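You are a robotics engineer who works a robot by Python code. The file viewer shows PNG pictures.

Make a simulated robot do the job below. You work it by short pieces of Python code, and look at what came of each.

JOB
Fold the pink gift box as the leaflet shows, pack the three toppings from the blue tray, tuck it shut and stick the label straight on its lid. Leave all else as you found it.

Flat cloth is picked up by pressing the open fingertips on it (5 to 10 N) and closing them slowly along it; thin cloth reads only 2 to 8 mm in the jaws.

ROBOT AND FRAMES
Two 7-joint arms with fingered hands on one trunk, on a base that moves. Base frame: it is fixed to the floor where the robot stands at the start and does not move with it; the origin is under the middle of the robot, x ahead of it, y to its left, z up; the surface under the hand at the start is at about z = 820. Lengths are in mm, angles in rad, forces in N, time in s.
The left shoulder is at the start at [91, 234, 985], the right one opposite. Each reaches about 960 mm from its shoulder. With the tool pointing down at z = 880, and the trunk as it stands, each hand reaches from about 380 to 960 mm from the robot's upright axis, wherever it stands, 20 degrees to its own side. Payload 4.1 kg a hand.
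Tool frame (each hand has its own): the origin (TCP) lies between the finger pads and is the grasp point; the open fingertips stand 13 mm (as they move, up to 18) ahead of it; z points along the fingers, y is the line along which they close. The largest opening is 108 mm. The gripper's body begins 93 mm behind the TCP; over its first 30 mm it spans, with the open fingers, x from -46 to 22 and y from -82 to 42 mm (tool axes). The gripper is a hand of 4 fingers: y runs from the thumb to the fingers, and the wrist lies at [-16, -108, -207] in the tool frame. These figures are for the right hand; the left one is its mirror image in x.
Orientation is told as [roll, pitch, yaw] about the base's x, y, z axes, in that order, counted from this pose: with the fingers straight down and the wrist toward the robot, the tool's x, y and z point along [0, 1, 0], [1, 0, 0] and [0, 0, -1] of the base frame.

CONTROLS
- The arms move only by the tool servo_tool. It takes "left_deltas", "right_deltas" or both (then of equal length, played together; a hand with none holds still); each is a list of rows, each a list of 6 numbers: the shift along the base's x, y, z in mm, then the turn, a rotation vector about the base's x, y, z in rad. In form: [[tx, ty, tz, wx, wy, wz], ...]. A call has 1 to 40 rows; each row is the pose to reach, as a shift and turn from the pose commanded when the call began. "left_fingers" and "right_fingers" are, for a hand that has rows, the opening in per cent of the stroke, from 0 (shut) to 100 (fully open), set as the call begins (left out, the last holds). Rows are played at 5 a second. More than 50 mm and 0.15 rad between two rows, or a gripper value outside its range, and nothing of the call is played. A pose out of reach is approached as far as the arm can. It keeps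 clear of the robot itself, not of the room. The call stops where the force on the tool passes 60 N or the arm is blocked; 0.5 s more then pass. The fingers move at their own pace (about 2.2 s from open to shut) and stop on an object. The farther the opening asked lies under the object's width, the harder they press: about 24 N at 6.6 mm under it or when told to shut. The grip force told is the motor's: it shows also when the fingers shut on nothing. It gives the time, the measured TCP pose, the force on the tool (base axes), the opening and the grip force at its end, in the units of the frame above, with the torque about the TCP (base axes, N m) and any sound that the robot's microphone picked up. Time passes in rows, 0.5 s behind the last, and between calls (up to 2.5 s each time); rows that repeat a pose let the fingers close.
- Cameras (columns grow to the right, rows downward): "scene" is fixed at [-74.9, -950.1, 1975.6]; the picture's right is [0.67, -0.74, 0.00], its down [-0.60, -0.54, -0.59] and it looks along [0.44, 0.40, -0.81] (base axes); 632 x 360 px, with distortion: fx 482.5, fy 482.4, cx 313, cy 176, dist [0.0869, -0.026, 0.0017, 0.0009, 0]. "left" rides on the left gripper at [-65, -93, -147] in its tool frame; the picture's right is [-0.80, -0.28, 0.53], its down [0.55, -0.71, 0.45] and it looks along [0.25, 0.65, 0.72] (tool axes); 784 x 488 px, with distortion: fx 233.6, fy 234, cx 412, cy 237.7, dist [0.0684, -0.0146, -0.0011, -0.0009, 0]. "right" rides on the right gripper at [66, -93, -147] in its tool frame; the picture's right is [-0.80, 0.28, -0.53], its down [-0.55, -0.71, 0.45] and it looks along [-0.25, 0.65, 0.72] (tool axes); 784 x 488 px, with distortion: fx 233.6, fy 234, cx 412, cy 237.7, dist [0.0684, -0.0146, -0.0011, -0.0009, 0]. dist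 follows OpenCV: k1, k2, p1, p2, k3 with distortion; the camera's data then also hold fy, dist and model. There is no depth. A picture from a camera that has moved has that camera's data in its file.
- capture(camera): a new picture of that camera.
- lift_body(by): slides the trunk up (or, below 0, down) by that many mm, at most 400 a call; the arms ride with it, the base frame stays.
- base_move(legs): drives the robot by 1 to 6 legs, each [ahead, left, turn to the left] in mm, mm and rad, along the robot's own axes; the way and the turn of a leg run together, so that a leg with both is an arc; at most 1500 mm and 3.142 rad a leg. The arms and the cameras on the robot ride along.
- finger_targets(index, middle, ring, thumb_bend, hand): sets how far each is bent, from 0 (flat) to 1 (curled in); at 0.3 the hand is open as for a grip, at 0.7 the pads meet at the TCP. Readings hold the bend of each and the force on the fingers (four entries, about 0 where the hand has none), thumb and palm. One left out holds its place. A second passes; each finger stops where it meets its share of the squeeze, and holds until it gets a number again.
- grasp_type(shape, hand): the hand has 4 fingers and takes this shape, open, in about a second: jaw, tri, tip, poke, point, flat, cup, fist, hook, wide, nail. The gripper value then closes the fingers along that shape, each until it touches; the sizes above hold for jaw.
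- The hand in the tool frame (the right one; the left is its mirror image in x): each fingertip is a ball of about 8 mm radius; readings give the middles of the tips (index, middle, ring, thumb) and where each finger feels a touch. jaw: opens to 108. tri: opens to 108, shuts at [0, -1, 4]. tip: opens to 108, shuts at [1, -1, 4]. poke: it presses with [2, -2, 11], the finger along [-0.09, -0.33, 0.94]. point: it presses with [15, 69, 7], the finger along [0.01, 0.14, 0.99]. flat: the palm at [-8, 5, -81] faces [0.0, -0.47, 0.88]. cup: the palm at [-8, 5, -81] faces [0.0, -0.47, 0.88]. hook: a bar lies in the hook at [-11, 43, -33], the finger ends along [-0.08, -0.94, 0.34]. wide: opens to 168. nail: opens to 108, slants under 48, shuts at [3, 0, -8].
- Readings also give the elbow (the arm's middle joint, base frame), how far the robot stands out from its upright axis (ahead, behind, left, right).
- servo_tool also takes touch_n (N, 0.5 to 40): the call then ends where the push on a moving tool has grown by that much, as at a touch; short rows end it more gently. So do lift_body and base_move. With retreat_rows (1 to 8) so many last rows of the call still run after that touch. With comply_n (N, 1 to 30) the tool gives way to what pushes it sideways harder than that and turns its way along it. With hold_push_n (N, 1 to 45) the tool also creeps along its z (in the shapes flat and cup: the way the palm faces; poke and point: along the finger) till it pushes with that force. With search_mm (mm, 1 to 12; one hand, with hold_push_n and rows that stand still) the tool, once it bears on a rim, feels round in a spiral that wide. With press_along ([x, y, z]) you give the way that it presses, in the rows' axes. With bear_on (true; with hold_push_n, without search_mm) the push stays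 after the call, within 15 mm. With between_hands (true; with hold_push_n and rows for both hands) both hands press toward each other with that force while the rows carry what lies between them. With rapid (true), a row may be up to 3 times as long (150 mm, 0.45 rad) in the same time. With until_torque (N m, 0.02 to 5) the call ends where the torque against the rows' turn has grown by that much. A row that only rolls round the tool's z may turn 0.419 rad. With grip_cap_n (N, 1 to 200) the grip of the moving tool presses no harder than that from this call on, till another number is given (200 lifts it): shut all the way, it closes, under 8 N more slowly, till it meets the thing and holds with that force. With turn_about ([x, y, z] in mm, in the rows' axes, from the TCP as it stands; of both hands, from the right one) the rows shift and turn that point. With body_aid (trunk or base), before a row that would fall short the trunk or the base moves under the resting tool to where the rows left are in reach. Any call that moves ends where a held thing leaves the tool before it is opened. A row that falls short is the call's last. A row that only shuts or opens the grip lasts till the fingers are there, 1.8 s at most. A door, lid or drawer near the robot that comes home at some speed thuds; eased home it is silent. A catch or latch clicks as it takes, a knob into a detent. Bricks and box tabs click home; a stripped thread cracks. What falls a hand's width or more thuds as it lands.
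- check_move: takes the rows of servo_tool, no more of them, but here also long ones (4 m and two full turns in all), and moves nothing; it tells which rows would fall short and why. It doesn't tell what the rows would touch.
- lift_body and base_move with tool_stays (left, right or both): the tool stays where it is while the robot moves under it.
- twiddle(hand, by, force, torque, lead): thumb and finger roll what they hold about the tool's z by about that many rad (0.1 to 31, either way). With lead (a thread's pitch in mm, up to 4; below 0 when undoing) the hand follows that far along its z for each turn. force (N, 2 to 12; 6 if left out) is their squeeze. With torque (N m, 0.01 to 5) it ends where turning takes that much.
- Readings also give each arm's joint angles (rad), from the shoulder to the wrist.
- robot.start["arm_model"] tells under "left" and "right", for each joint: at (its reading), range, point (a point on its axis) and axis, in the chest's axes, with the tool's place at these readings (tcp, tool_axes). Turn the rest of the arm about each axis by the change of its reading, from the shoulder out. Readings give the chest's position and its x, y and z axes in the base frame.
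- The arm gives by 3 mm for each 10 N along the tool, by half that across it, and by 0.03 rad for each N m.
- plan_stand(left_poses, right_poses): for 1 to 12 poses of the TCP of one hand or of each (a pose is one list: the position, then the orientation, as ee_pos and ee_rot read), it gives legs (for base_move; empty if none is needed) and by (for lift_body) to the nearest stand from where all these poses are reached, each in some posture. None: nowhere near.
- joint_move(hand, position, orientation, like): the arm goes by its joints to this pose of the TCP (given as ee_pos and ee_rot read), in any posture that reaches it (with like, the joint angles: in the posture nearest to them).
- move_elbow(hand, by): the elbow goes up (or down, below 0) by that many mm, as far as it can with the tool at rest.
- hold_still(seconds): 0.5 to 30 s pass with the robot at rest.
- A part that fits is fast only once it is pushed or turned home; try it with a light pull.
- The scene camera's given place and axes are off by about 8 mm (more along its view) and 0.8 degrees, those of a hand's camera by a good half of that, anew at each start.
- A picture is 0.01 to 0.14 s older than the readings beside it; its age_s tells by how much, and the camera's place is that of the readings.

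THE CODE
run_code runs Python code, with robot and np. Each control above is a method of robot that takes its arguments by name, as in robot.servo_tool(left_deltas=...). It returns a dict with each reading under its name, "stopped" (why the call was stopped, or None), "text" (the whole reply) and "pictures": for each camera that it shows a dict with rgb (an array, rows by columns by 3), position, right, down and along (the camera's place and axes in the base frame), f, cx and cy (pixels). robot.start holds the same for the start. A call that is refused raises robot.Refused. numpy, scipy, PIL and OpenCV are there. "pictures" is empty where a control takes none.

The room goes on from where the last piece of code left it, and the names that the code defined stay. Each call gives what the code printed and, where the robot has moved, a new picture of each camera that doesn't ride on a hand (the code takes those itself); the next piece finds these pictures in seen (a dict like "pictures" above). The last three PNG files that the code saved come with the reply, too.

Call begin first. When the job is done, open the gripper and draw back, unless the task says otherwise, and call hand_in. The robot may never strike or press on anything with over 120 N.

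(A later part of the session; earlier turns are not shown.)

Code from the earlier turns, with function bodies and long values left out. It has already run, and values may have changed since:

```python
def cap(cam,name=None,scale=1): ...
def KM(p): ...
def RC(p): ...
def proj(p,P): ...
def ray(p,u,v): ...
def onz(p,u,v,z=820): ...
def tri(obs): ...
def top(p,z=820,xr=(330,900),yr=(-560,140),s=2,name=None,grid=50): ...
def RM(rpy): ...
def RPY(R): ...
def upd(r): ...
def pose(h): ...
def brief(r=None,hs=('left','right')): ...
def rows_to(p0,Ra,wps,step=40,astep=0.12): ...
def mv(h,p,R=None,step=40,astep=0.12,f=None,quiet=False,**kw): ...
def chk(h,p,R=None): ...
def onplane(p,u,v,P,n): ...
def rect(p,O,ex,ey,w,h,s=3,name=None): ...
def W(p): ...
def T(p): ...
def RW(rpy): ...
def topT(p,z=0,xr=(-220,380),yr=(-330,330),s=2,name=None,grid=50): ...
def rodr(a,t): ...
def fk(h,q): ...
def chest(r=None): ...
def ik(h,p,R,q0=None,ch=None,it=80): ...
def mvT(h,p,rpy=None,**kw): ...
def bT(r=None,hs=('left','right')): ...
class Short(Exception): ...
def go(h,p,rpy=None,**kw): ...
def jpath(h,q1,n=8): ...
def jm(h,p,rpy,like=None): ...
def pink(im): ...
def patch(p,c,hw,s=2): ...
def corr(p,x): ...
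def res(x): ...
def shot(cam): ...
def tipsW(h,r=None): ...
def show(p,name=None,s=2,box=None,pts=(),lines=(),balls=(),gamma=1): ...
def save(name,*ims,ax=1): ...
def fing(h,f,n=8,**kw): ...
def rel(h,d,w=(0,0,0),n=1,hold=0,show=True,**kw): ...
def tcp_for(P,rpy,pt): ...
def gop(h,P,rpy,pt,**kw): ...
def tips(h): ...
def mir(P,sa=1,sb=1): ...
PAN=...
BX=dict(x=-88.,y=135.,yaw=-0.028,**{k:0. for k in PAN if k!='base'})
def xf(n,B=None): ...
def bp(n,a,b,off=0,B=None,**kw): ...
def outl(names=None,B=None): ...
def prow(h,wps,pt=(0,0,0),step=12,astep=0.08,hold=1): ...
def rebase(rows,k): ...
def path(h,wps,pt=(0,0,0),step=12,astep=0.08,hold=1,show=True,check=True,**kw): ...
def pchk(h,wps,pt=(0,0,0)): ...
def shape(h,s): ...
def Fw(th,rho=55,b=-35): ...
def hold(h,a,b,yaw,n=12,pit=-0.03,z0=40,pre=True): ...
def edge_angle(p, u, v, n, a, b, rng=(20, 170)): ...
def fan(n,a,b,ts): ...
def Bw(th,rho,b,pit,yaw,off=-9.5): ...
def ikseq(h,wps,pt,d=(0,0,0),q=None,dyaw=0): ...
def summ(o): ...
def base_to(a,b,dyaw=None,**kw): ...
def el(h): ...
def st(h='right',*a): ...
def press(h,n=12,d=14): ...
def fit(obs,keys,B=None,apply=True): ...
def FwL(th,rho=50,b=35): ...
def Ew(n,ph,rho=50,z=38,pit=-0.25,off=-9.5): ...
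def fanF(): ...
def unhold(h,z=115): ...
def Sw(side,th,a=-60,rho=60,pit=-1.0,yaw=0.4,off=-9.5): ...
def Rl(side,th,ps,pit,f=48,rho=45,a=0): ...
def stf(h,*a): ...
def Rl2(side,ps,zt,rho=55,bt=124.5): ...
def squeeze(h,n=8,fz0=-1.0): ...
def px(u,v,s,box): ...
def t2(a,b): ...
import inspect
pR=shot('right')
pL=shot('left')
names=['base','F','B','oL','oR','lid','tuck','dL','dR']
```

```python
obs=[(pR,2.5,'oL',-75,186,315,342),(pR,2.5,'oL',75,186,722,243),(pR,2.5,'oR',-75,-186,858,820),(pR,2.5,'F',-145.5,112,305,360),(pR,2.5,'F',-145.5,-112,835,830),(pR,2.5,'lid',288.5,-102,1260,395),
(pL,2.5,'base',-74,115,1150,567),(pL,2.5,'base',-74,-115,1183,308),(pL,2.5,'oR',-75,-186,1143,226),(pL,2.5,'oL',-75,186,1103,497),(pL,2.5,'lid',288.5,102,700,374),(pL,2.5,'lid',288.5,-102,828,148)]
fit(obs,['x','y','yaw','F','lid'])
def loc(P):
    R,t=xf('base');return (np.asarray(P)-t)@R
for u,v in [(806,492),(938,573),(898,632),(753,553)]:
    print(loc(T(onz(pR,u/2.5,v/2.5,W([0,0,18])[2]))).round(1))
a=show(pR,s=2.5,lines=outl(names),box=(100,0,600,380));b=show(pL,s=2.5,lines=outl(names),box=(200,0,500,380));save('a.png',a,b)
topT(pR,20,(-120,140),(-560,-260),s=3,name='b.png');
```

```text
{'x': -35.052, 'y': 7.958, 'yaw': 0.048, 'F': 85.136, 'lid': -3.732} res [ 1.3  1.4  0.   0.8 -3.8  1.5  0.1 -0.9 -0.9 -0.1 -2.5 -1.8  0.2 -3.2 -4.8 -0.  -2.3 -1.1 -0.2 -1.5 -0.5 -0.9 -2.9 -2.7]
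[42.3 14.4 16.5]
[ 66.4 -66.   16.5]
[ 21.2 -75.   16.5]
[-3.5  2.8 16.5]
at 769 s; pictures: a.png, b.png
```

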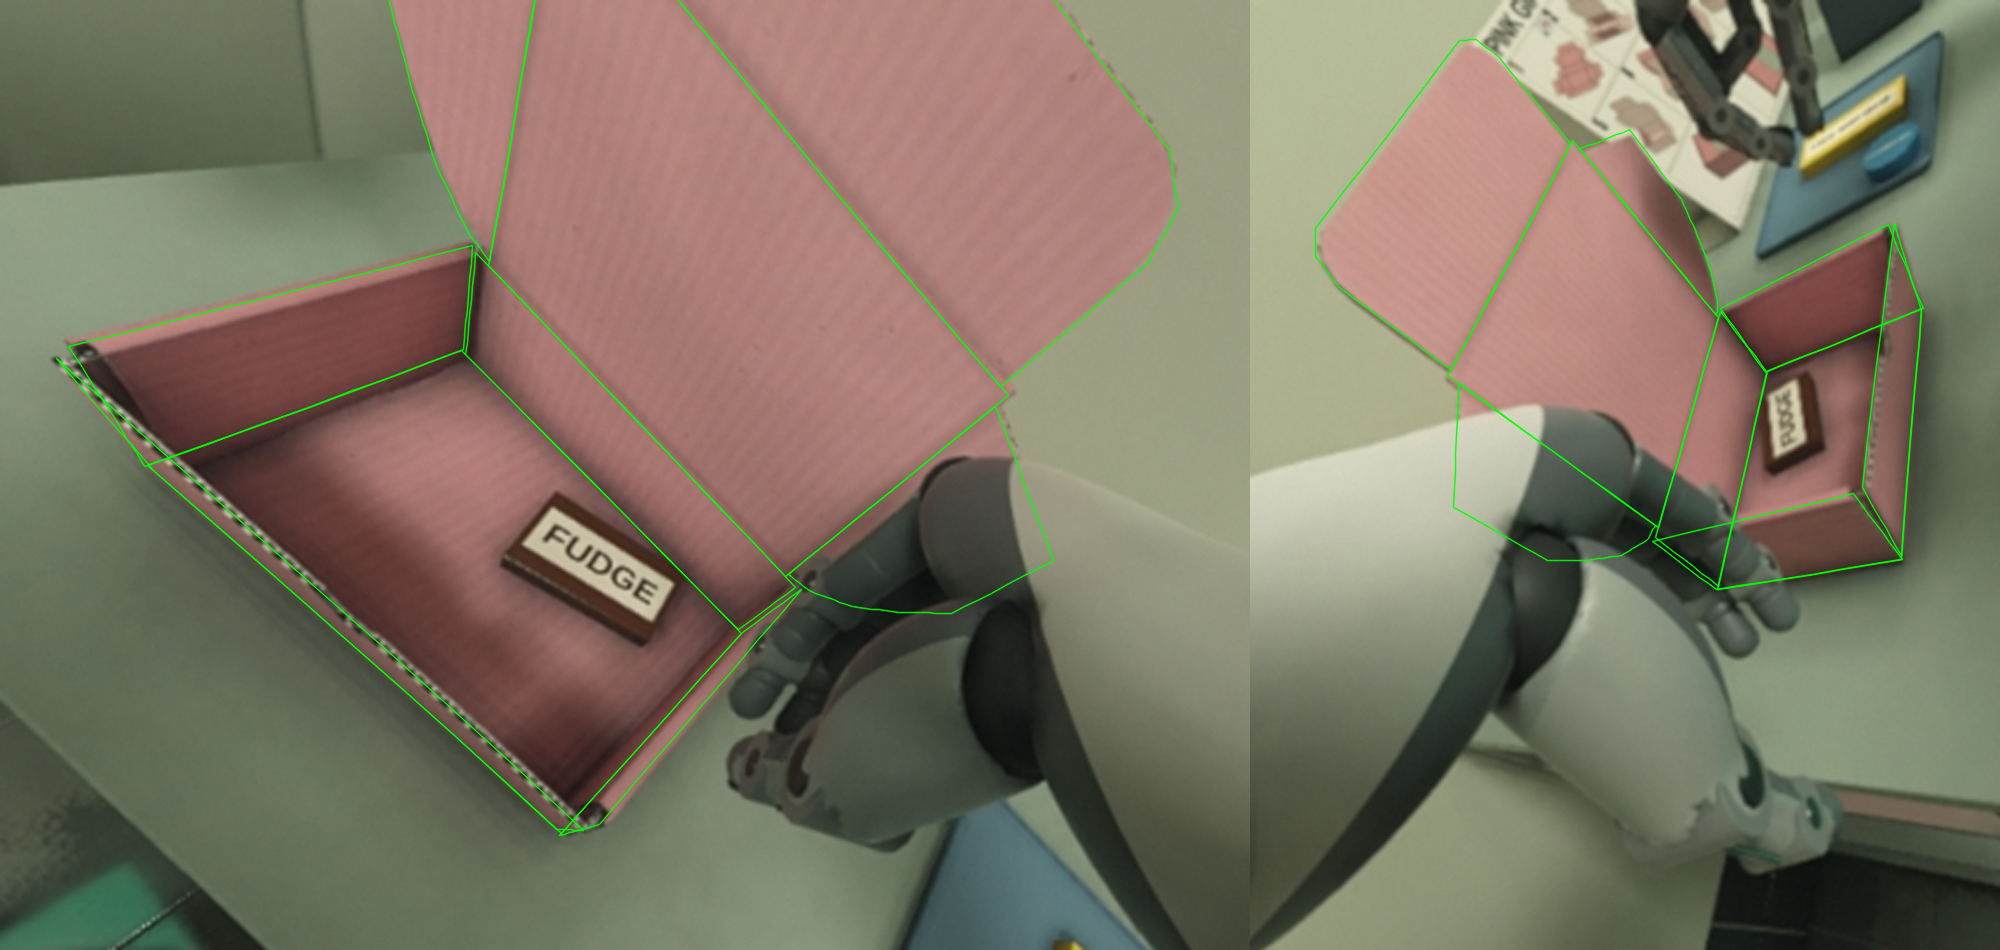

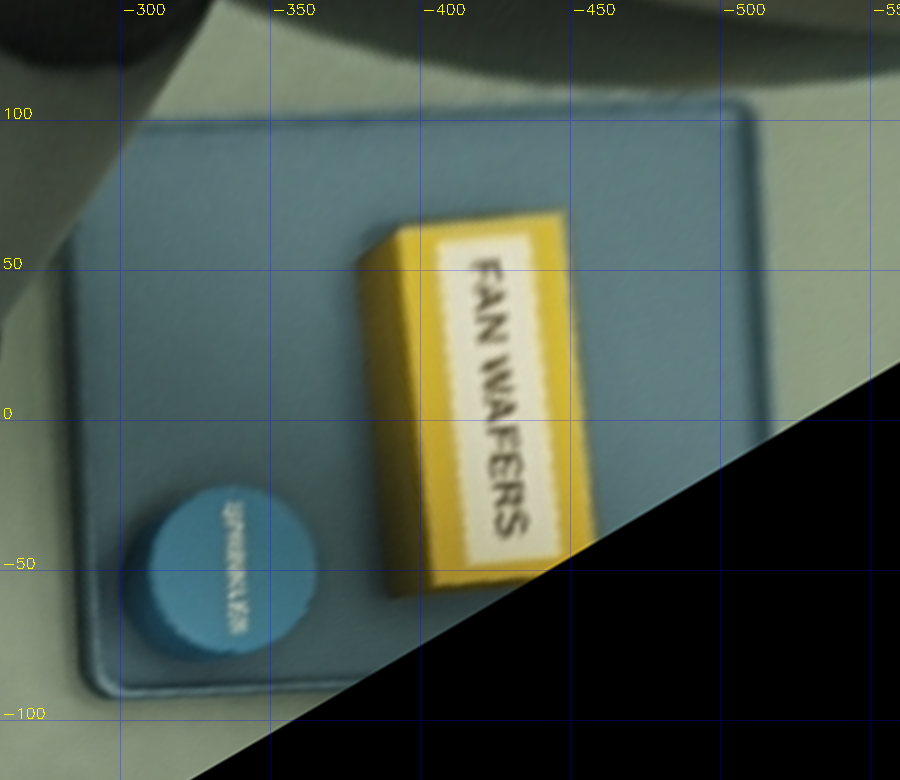

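```python
path('right',[([-90,-250,170],[0,0.05,0.8])],step=35,astep=0.12)
shape('right','jaw')
path('right',[([-6,-427.5,90],[0,0,1.663])],step=35,astep=0.12,f=65,grip_cap_n=8)
path('right',[([-6,-427.5,45],[0,0,1.663])],step=15,hold=2)
print(el('right'),tips('right').round(1))
p=shot('right');show(p,'a.png',s=2,balls=list(tipsW('right')),lines=[W(np.array([(66,-393.5,20),(70,-448,20),(-51,-459,20),(-55,-404.5,20),(66,-393.5,20)]))]);
```

```text
t 770.8 right [ -91.7 -250.2  169.1] [0.005, 0.052, 0.803] F [-0.1  0.4  1.6] w 2.1 gf 0.0 ff [0.0, 0.1, 0.0, 0.0, 0.0, 0.0] 
t 775.2 right [  -3.3 -427.9   88.3] [-0.002, 0.005, 1.663] F [ 0.4 -0.1 -0.6] w 70.2 gf 0.1 ff [0.0, 0.0, 0.0, 0.1, 0.1, 0.1] 
t 776.3 right [  -8.7 -428.    44.4] [-0.002, 0.003, 1.663] F [ 0.6 -0.9  0.2] w 70.2 gf 0.0 ff [0.0, 0.0, 0.0, 0.0, 0.1, 0.0] 
[-328. -551.  246.] [[ -20.2 -386.9   40.6]
 [  -2.7 -384.5   40.6]
 [  14.6 -382.4   44.2]
 [   0.8 -469.5   41.2]]
at 776 s; pictures: scene, a.png
```

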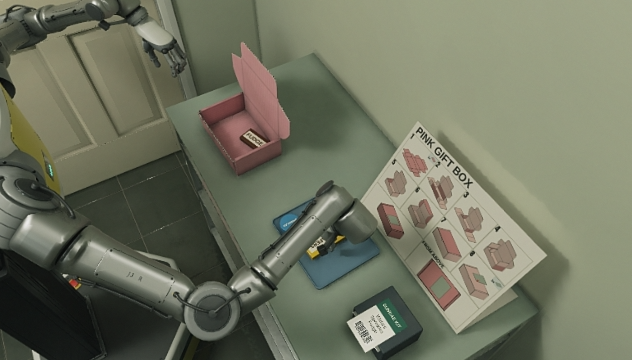

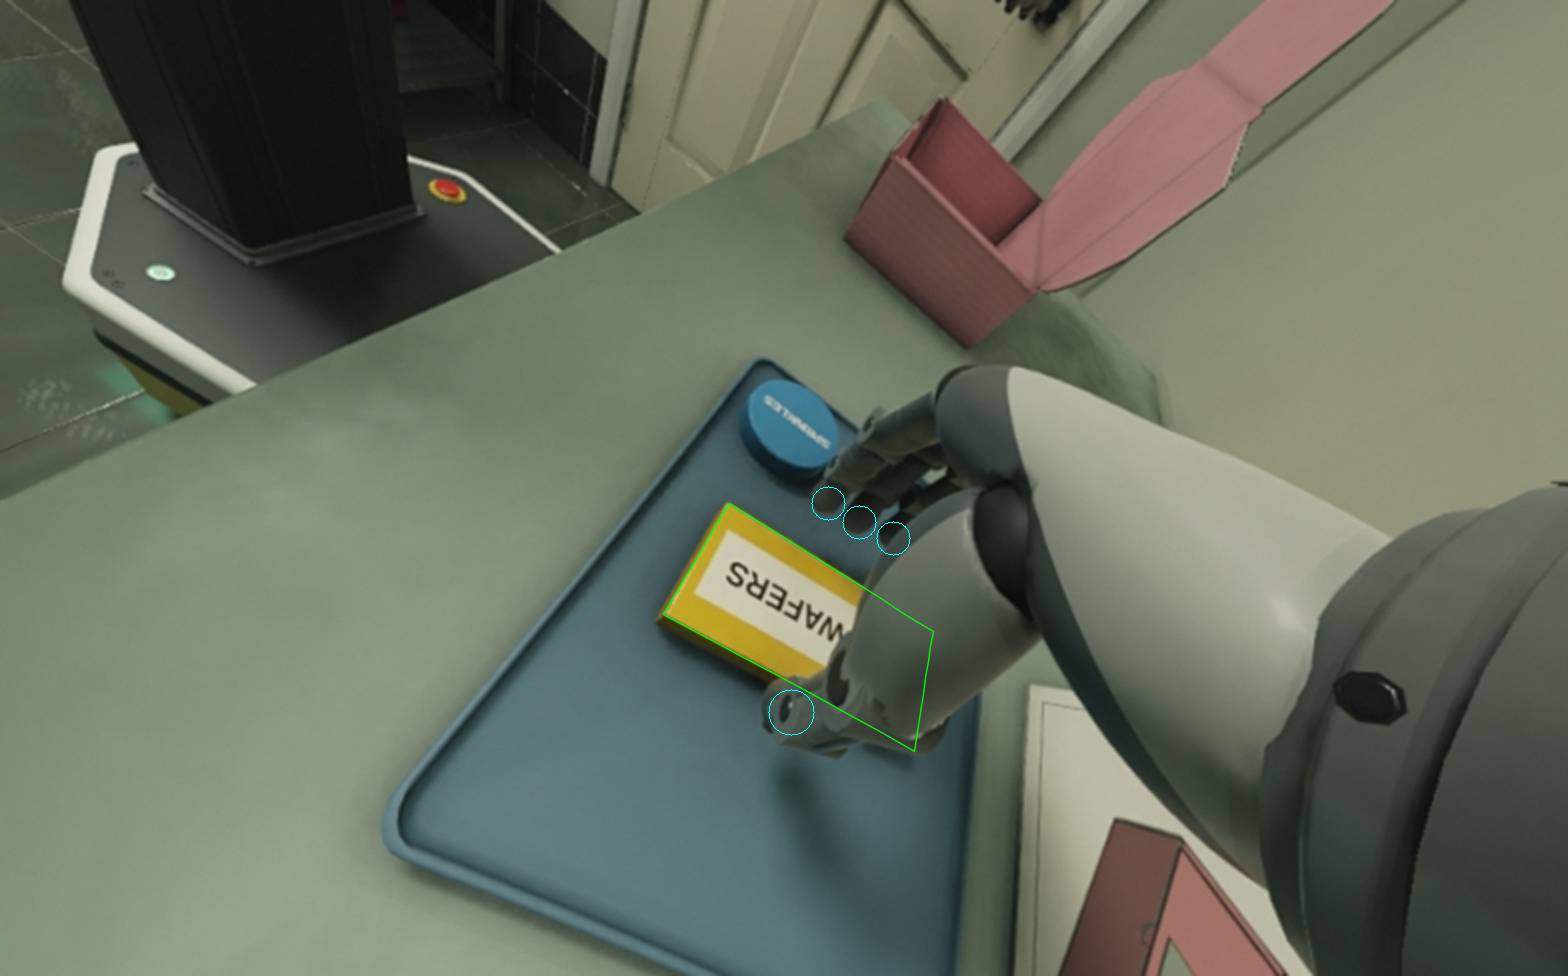

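```python
path('right',[([-6,-427.5,25],[0,0,1.663])],step=10,hold=2)
path('right',[([-6,-427.5,12],[0,0,1.663])],step=2,touch_n=2,hold=0)
rel('right',[0,0,1.2],hold=1)
fing('right',0,10,grip_cap_n=8);bT(hs=('right',));print(tips('right').round(1))
z0=T(pose('right')[0])
path('right',[([-6,-427.5,50],None)],step=8,hold=2)
p=shot('right');show(p,'a.png',s=2,balls=list(tipsW('right')));
```

```text
t 777.2 right [  -5.  -427.5   26.4] [0.001, -0.009, 1.662] F [ 0.3 -0.4  0.5] w 70.2 gf 0.2 ff [0.0, 0.0, 0.0, 0.0, 0.0, 0.0] 
t 779.1 right [  -4.7 -425.9   18.5] [-0.001, 0.003, 1.663] F [0.  0.5 1.6] w 69.8 gf 0.0 ff [0.1, 0.5, 0.0, 0.0, 0.0, 0.0] STOP:stopped in row 7 (right hand): the force on the tool changed by as much as was asked; the commanded pose now lies on the row's line, as far along as the tool got
t 779.6 right [  -6.  -427.2   20. ] [-0.001, 0.003, 1.662] F [-0.4 -0.3  0.3] w 69.8 gf 0.0 ff [0.0, 0.0, 0.1, 0.1, 0.0, 0.0] 
t 782.7 right [  -5.9 -427.1   20.3] [-0.001, 0.003, 1.663] F [-0.   0.1  0.4] w 49.3 gf 7.9 ff [3.9, 2.0, 1.4, 0.1, 7.5, 0.0] 
[[ -17.9 -398.    16.1]
 [   0.4 -393.5   17. ]
 [  18.6 -393.1   19.9]
 [  -0.1 -461.6   16.7]]
t 784.4 right [  -5.6 -427.6   49.1] [-0.001, 0.003, 1.663] F [ 0.2  0.1 -0.2] w 49.5 gf 7.9 ff [4.1, 2.0, 1.5, 0.0, 7.5, 0.0]
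at 784 s; pictures: scene, a.png
```

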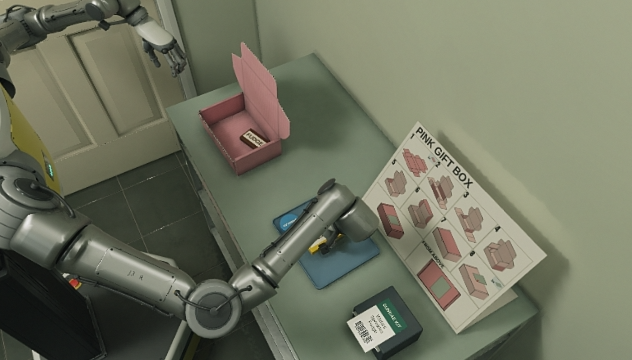

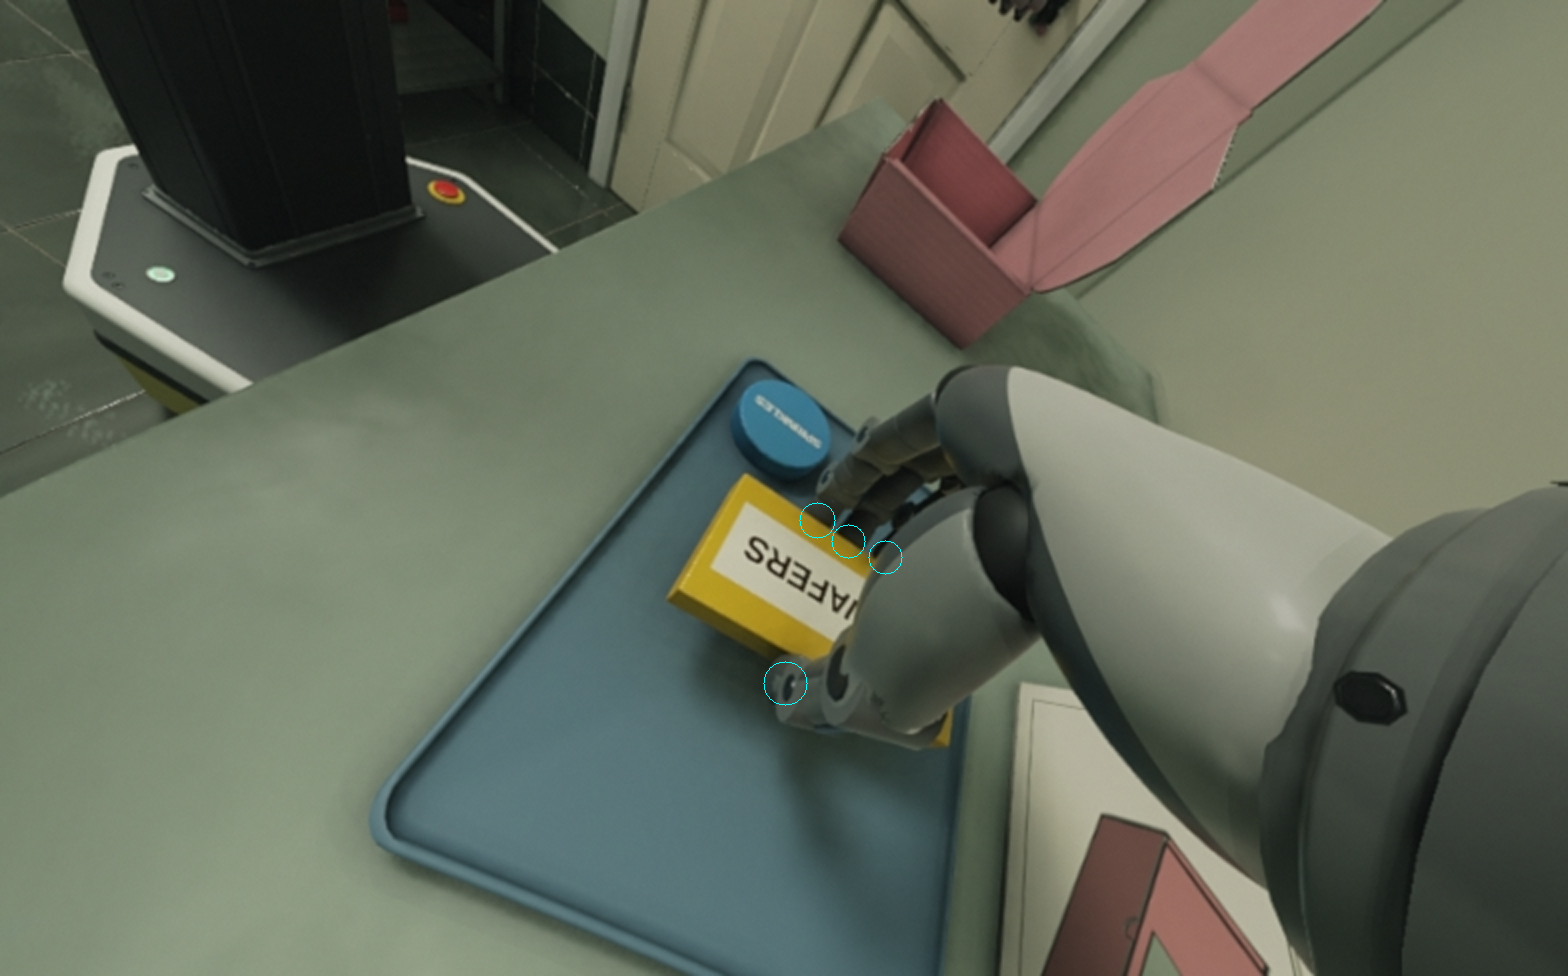

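```python
P0,R0=pose('right')
for u,v,dz in [(744,474,0),(668,596,0),(948,746,-18)]:
    Q=onz(p,u/2,v/2,P0[2]+dz);print(((Q-P0)@R0).round(1))
def L2T(a,b,z):
    P=bp('base',a,b);return [P[0],P[1],z]
yw=1.571+BX['yaw']
path('right',[([-20,-400,125],None)],step=15,show=False)
wp=[([-80,-220,125],[0,0,yw]),(L2T(-25,-50,125),[0,0,yw]),(L2T(-10,50,125),[0,0,yw])]
print(pchk('right',wp+[(L2T(-5,50,18),[0,0,yw])]))
path('right',wp,step=20,hold=2);print(el('right'))
p=shot('right');pl=shot('left')
save('a.png',show(p,s=2,lines=outl(names),box=(100,0,700,488)),show(pl,s=2,lines=outl(names),box=(200,0,550,488)))
```

```text
[45.8 27.5 -0.1]
[ 47.7 -29.4   0. ]
[-90.6 -20.6  18.2]
every row is in reach
right fingertips at the last pose, as now bent (base frame): [[507.0, -56.0, 835.0], [525.0, -60.0, 834.0], [542.0, -64.0, 839.0], [501.0, -123.0, 836.0]]
None
t 793.0 right [-48.4  57.3 125.9] [-0.002, -0.005, 1.621] F [ 0.   0.2 -0.6] w 49.7 gf 7.9 ff [3.5, 2.2, 1.6, 0.0, 7.2, 0.0] 
[-212. -321.  230.]
at 793 s; pictures: scene, a.png
```

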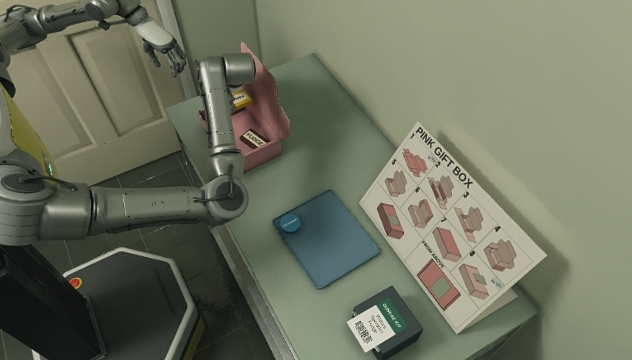

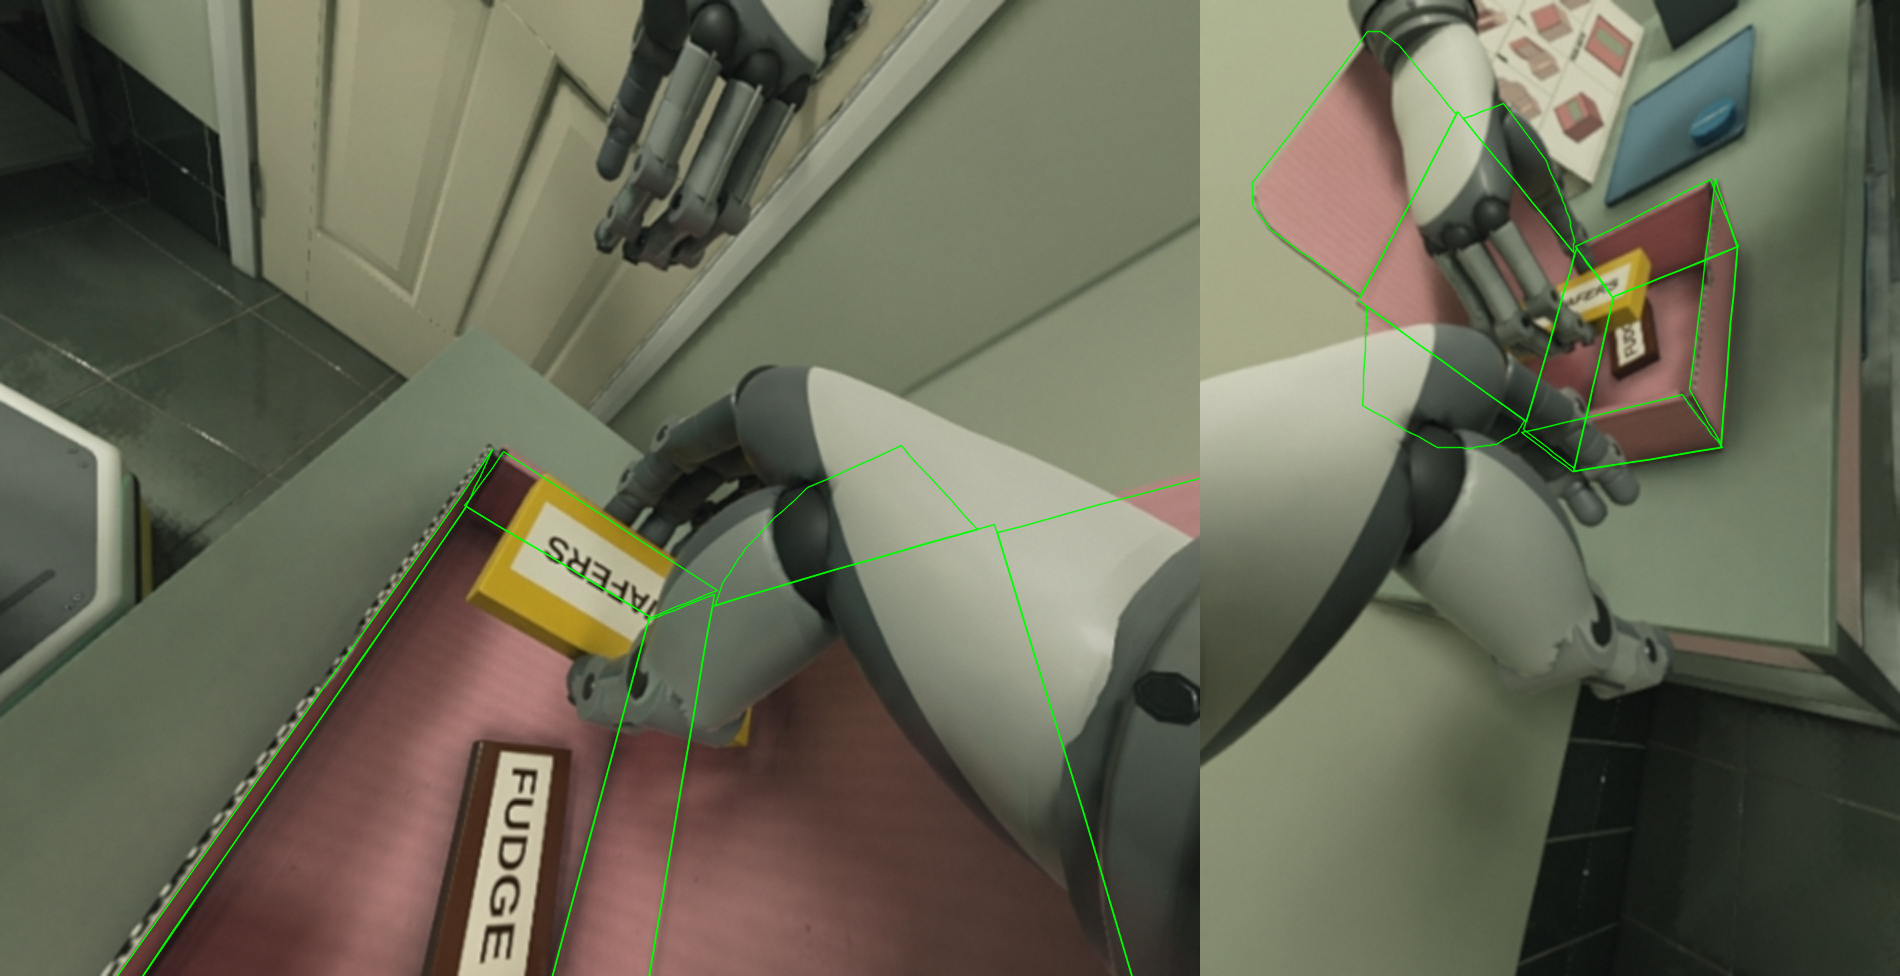

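```python
path('right',[(L2T(-8,49,100),[0,0,yw])],step=8,hold=2)
r=path('right',[(L2T(-7,49,45),[0,0,yw])],step=5,touch_n=2,hold=1)
p=shot('right');pl=shot('left')
save('a.png',show(p,s=2,lines=outl(names),box=(100,0,700,488)),show(pl,s=2,lines=outl(names),box=(200,0,550,488)))
```

```text
t 794.7 right [-44.8  57.3 100.4] [0.006, 0.002, 1.623] F [ 0.7 -0.4 -0.5] w 49.6 gf 8.2 ff [3.5, 2.1, 1.5, 0.1, 7.1, 0.0] 
t 797.8 right [-44.3  55.3  44.3] [-0.002, 0.0, 1.614] F [ 0.3 -1.2  0.8] w 49.8 gf 7.9 ff [3.5, 2.7, 1.4, 0.0, 7.0, 0.1]
at 798 s; pictures: scene, a.png
```

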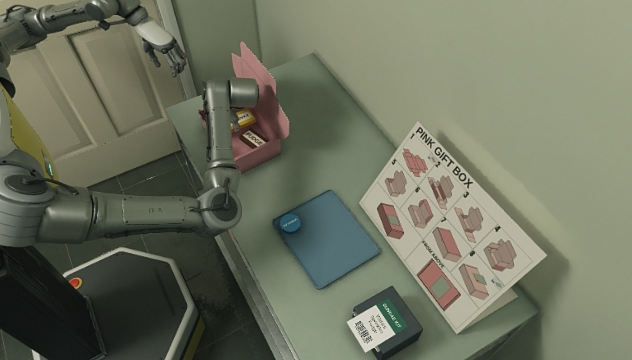

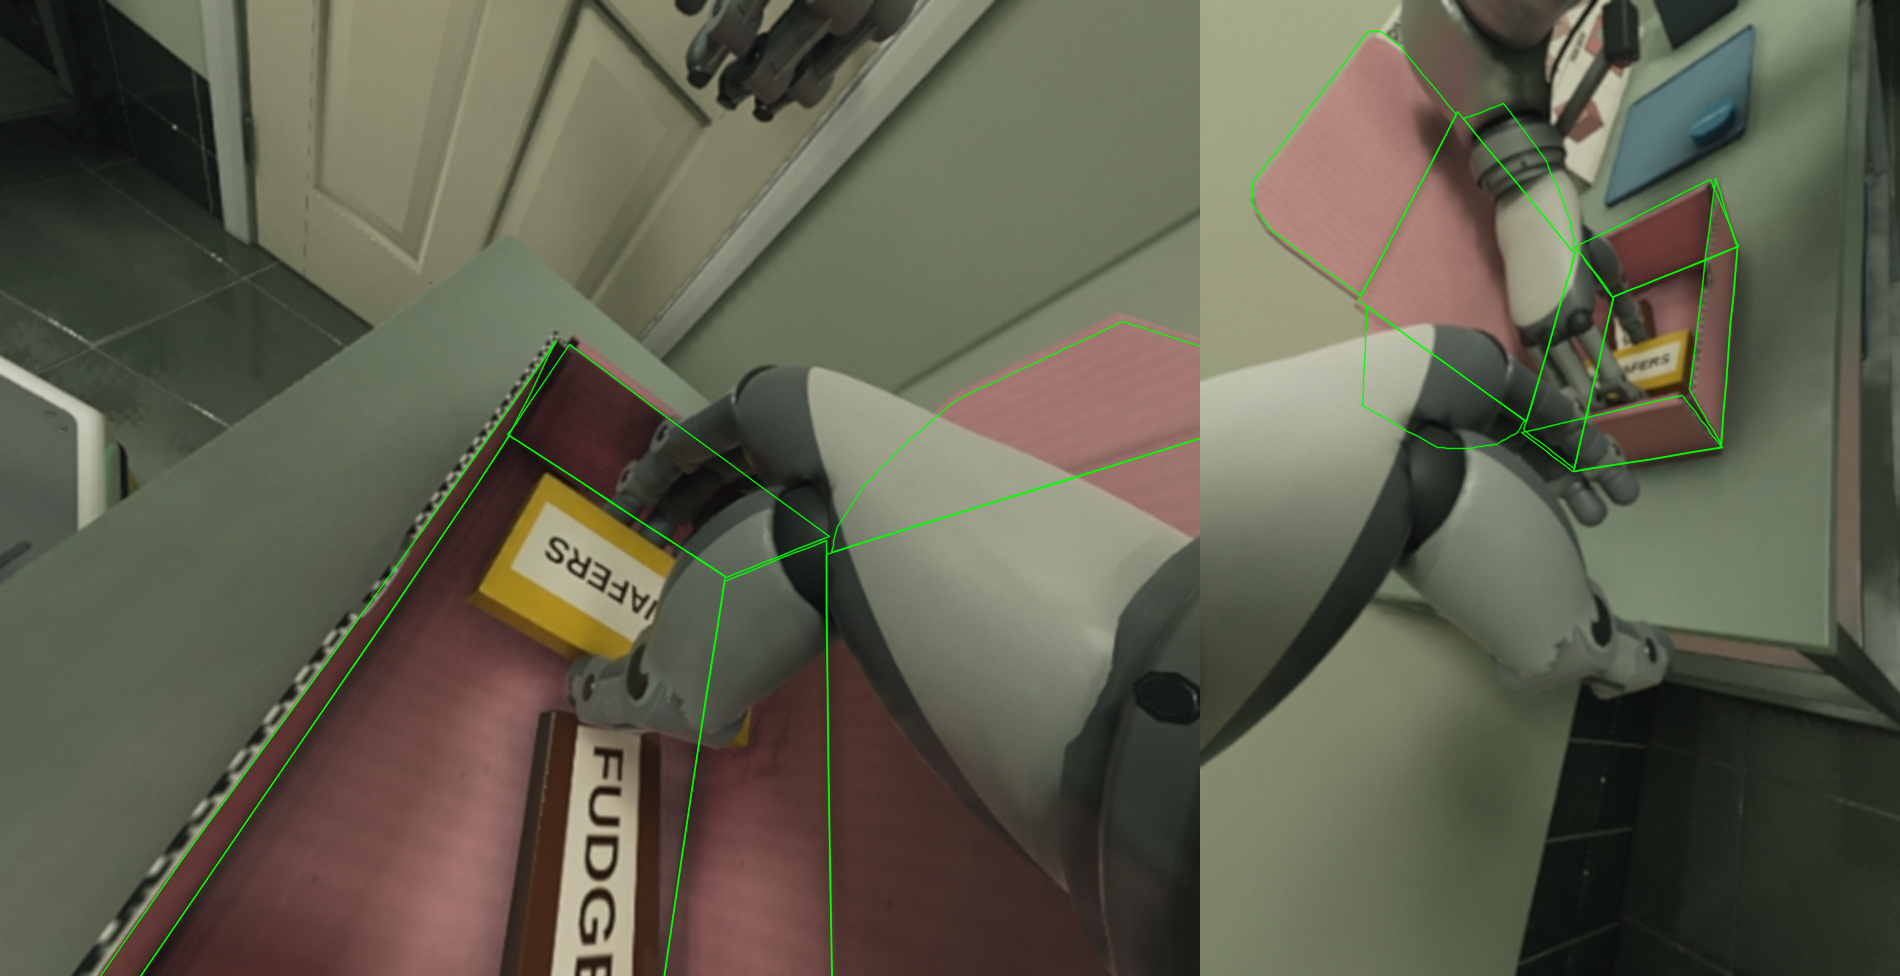

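```python
r=path('right',[(L2T(-7,49,12),[0,0,yw])],step=2,touch_n=2.5,hold=0)
print(tips('right').round(1))
p=shot('right');pl=shot('left')
save('a.png',show(p,s=2,lines=outl(names),box=(100,0,700,488)),show(pl,s=2,lines=outl(names),box=(200,0,550,488)))
```

```text
t 800.4 right [-43.6  56.6  28.3] [-0.004, 0.002, 1.614] F [-0.5 -0.2  1.6] w 50.0 gf 7.2 ff [3.4, 2.7, 2.0, 0.0, 7.4, 0.0] STOP:stopped in row 10 (right hand): the force on the tool changed by as much as was asked; the commanded pose now lies on the row's line, as far along as the tool got
[[-76.2  53.2  23.9]
 [-73.5  72.3  23.6]
 [-69.2  88.7  29. ]
 [ -8.8  53.   24.9]]
at 800 s; pictures: scene, a.png
```

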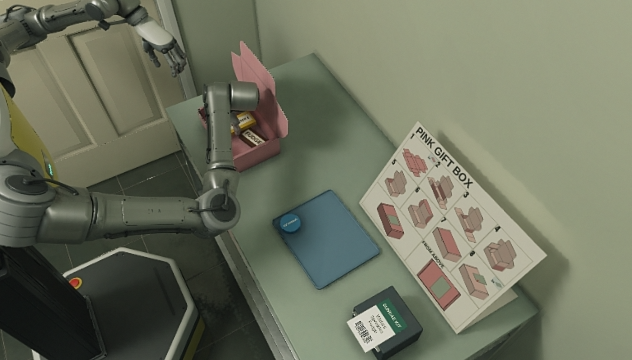

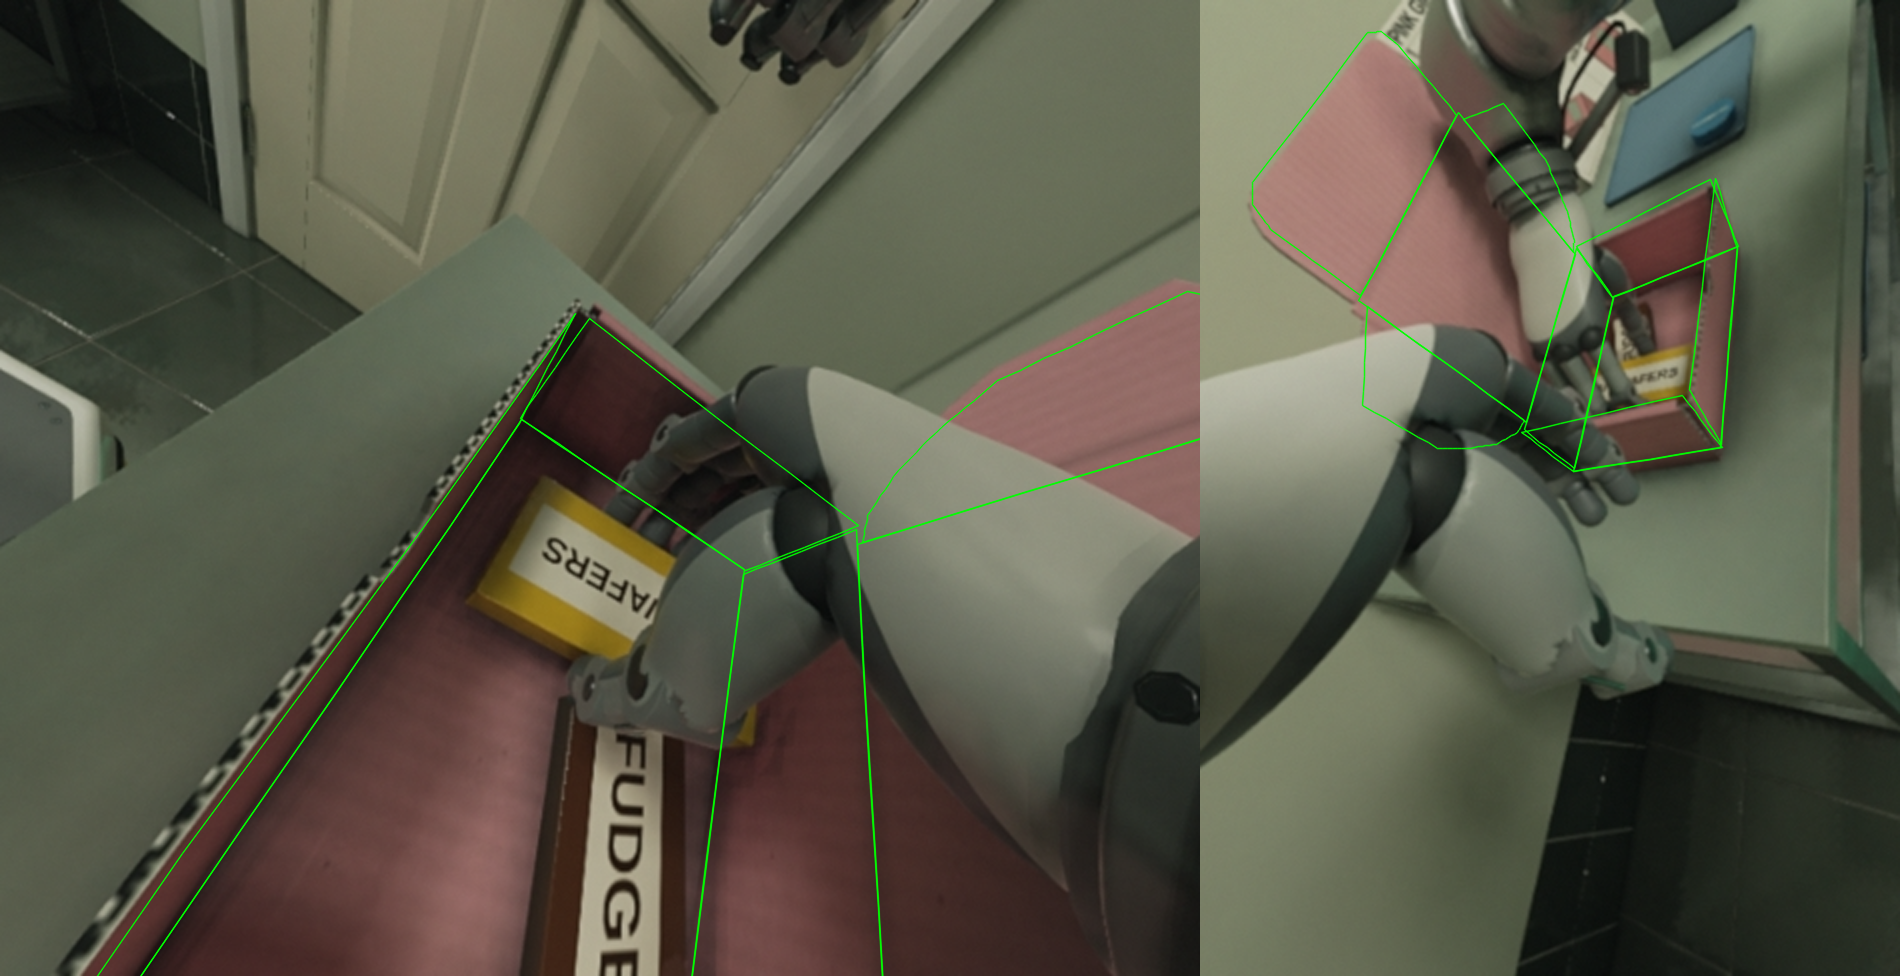

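```python
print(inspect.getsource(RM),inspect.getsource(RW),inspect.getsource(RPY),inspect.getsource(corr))
import types
gl=set()
for k,v in list(globals().items()):
    if isinstance(v,types.FunctionType):
        def walk(c):
            for n in c.co_names: gl.add(n)
            for cc in c.co_consts:
                if isinstance(cc,types.CodeType): walk(cc)
        walk(v.__code__)
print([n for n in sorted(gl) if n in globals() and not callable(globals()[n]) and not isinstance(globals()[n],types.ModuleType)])
R0=np.array([[0,1,0],[1,0,0],[0,0,-1.]])
print(tips('right').round(1)); st('right')
```

```text
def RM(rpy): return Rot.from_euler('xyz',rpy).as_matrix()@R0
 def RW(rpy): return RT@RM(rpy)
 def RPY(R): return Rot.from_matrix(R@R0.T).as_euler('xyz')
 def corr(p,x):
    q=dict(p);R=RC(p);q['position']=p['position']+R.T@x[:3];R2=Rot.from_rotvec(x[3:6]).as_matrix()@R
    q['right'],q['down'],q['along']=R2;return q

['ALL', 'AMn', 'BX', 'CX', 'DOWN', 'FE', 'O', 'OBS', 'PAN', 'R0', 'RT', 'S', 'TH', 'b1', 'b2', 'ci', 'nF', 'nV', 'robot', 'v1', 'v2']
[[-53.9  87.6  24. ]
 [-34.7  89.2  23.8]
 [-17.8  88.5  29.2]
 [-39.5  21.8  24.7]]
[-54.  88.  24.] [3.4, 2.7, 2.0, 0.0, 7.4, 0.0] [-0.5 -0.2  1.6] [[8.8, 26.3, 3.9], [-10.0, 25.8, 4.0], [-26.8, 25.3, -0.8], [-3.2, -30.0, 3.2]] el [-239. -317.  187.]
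at 800 s; pictures: none, as the robot has not moved
```

```python
r=rel('right',[0,0,-12],n=8,touch_n=3)
st('right')
p=shot('right');pl=shot('left')
save('a.png',show(p,s=2,lines=outl(names),box=(100,0,700,488)),show(pl,s=2,lines=outl(names),box=(200,0,550,488)))
```

```text
t 801.5 right [-43.6  56.7  27.9] [-0.004, 0.004, 1.613] F [-0.4  0.8  0.1] w 50.0 gf 7.7 ff [3.7, 2.0, 1.8, 0.0, 7.3, 0.0] STOP:stopped in row 3 (right hand): the force on the tool changed by as much as was asked; the commanded pose now lies on the row's line, as far along as the tool got
[-53.  88.  23.] [3.7, 2.0, 1.8, 0.0, 7.3, 0.0] [-0.4  0.8  0.1] [[8.6, 25.0, 3.6], [-9.7, 26.1, 4.0], [-27.1, 25.6, 0.2], [-3.0, -28.7, 2.3]] el [-239. -317.  187.]
at 801 s; pictures: scene, a.png
```

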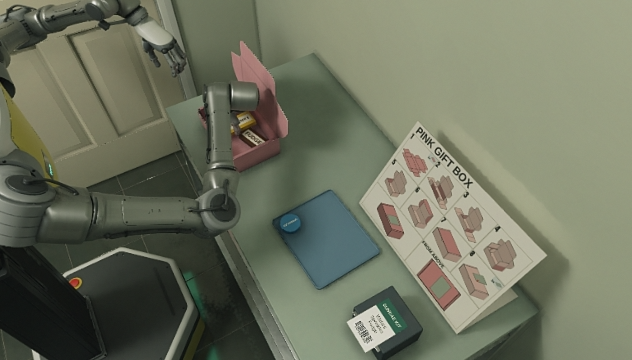

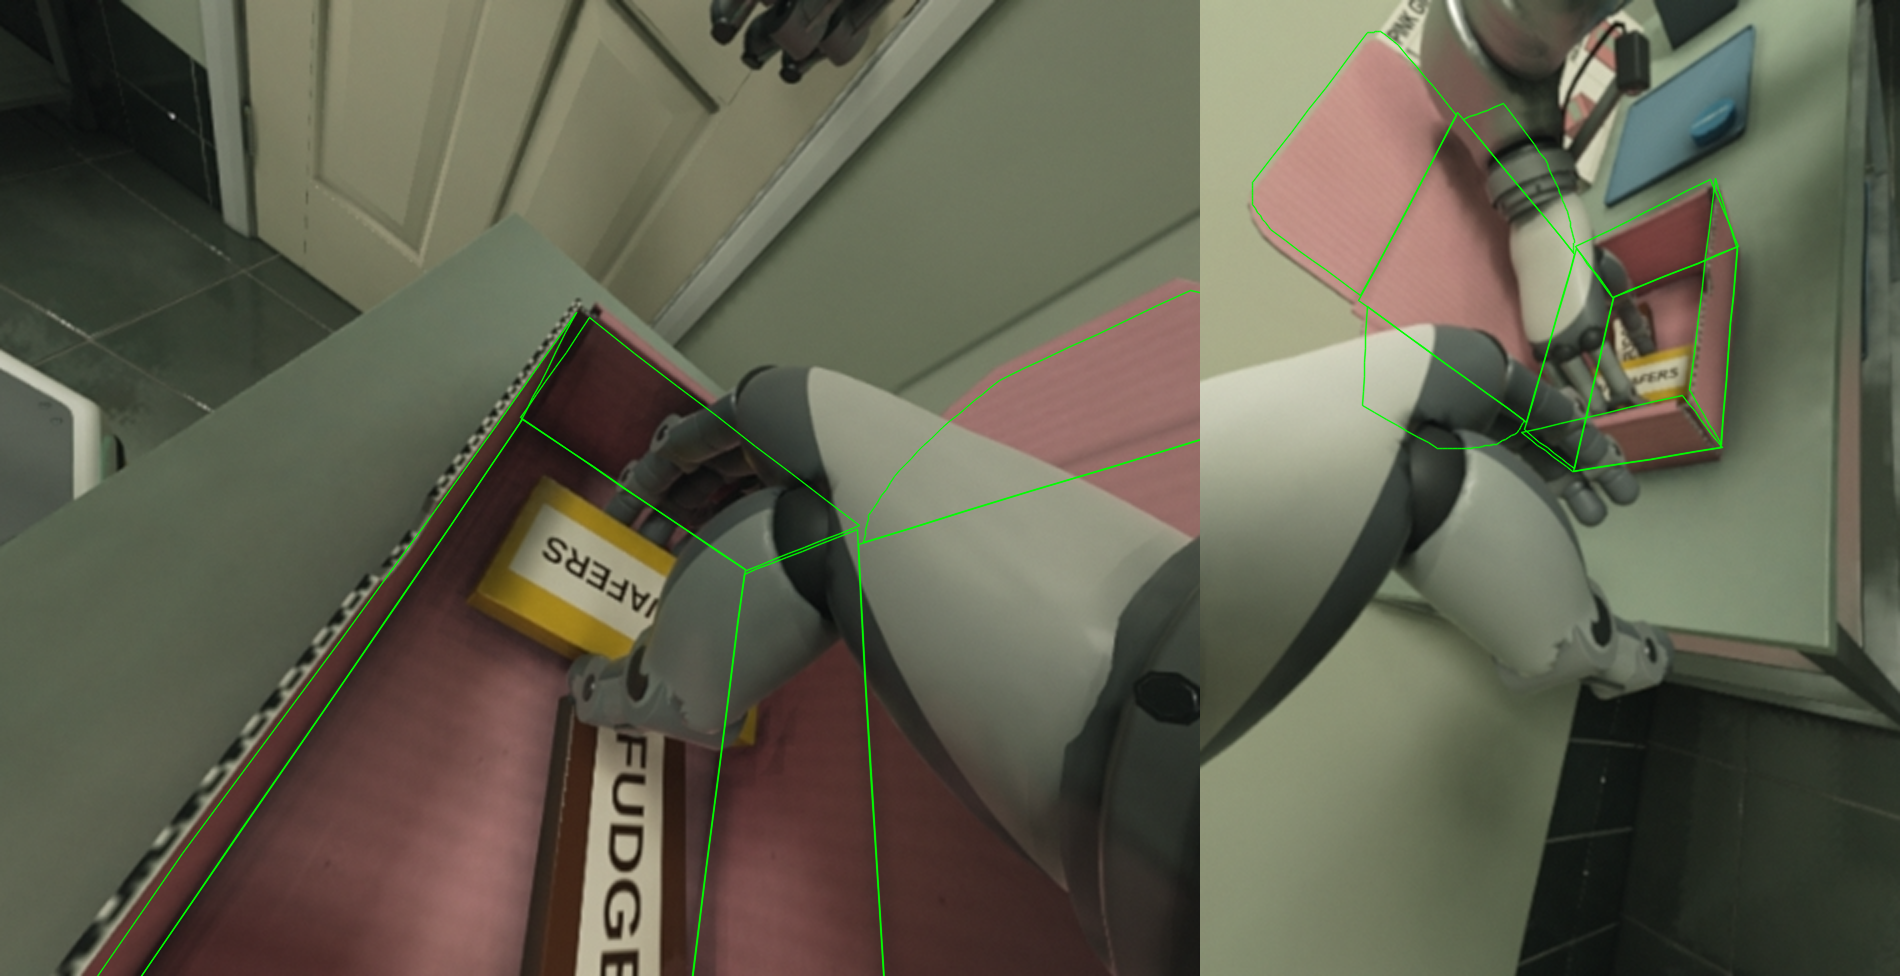

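```python
rel('right',[0,0,1],hold=1)
fing('right',54,6);st('right')
rel('right',[0,-4,14],n=4,hold=0)
path('right',[(L2T(-20,35,120),[0,0,yw])],step=15,hold=2)
path('right',[([-100,-110,150],[0,0.1,0.5])],step=25,astep=0.12,hold=2)
pR=shot('right');pL=shot('left')
save('a.png',show(pR,s=2.5,lines=outl(names),box=(100,0,600,380)),show(pL,s=2.5,lines=outl(names),box=(200,0,500,380)))
```

```text
t 802.4 right [-45.2  55.1  30.4] [-0.004, 0.002, 1.613] F [ 1.2  0.6 -0.2] w 50.2 gf 8.2 ff [3.6, 2.0, 1.7, 0.1, 7.2, 0.0] 
[-56.  91.  26.] [0.1, 0.6, 0.0, 0.0, 0.0, 0.1] [-0.5 -1.1 -1.2] [None, [-10.3, 70.3, -37.9], None, None] el [-237. -318.  187.]
t 805.6 right [-44.6  52.5  44.9] [-0.004, 0.002, 1.613] F [0.4 0.4 0.3] w 58.4 gf 0.1 ff [0.0, 0.0, 0.1, 0.0, 0.0, 0.1] 
t 807.3 right [-57.3  41.8 118.2] [0.004, 0.001, 1.621] F [-0.8  0.3  0.5] w 58.4 gf 0.0 ff [0.1, 0.0, 0.0, 0.0, 0.0, 0.1] 
t 809.8 right [ -99.5 -109.2  153. ] [0.001, 0.098, 0.498] F [-0.1  0.9  0.7] w 58.4 gf 0.0 ff [0.0, 0.1, 0.0, 0.0, 0.1, 0.0]
at 810 s; pictures: scene, a.png
```

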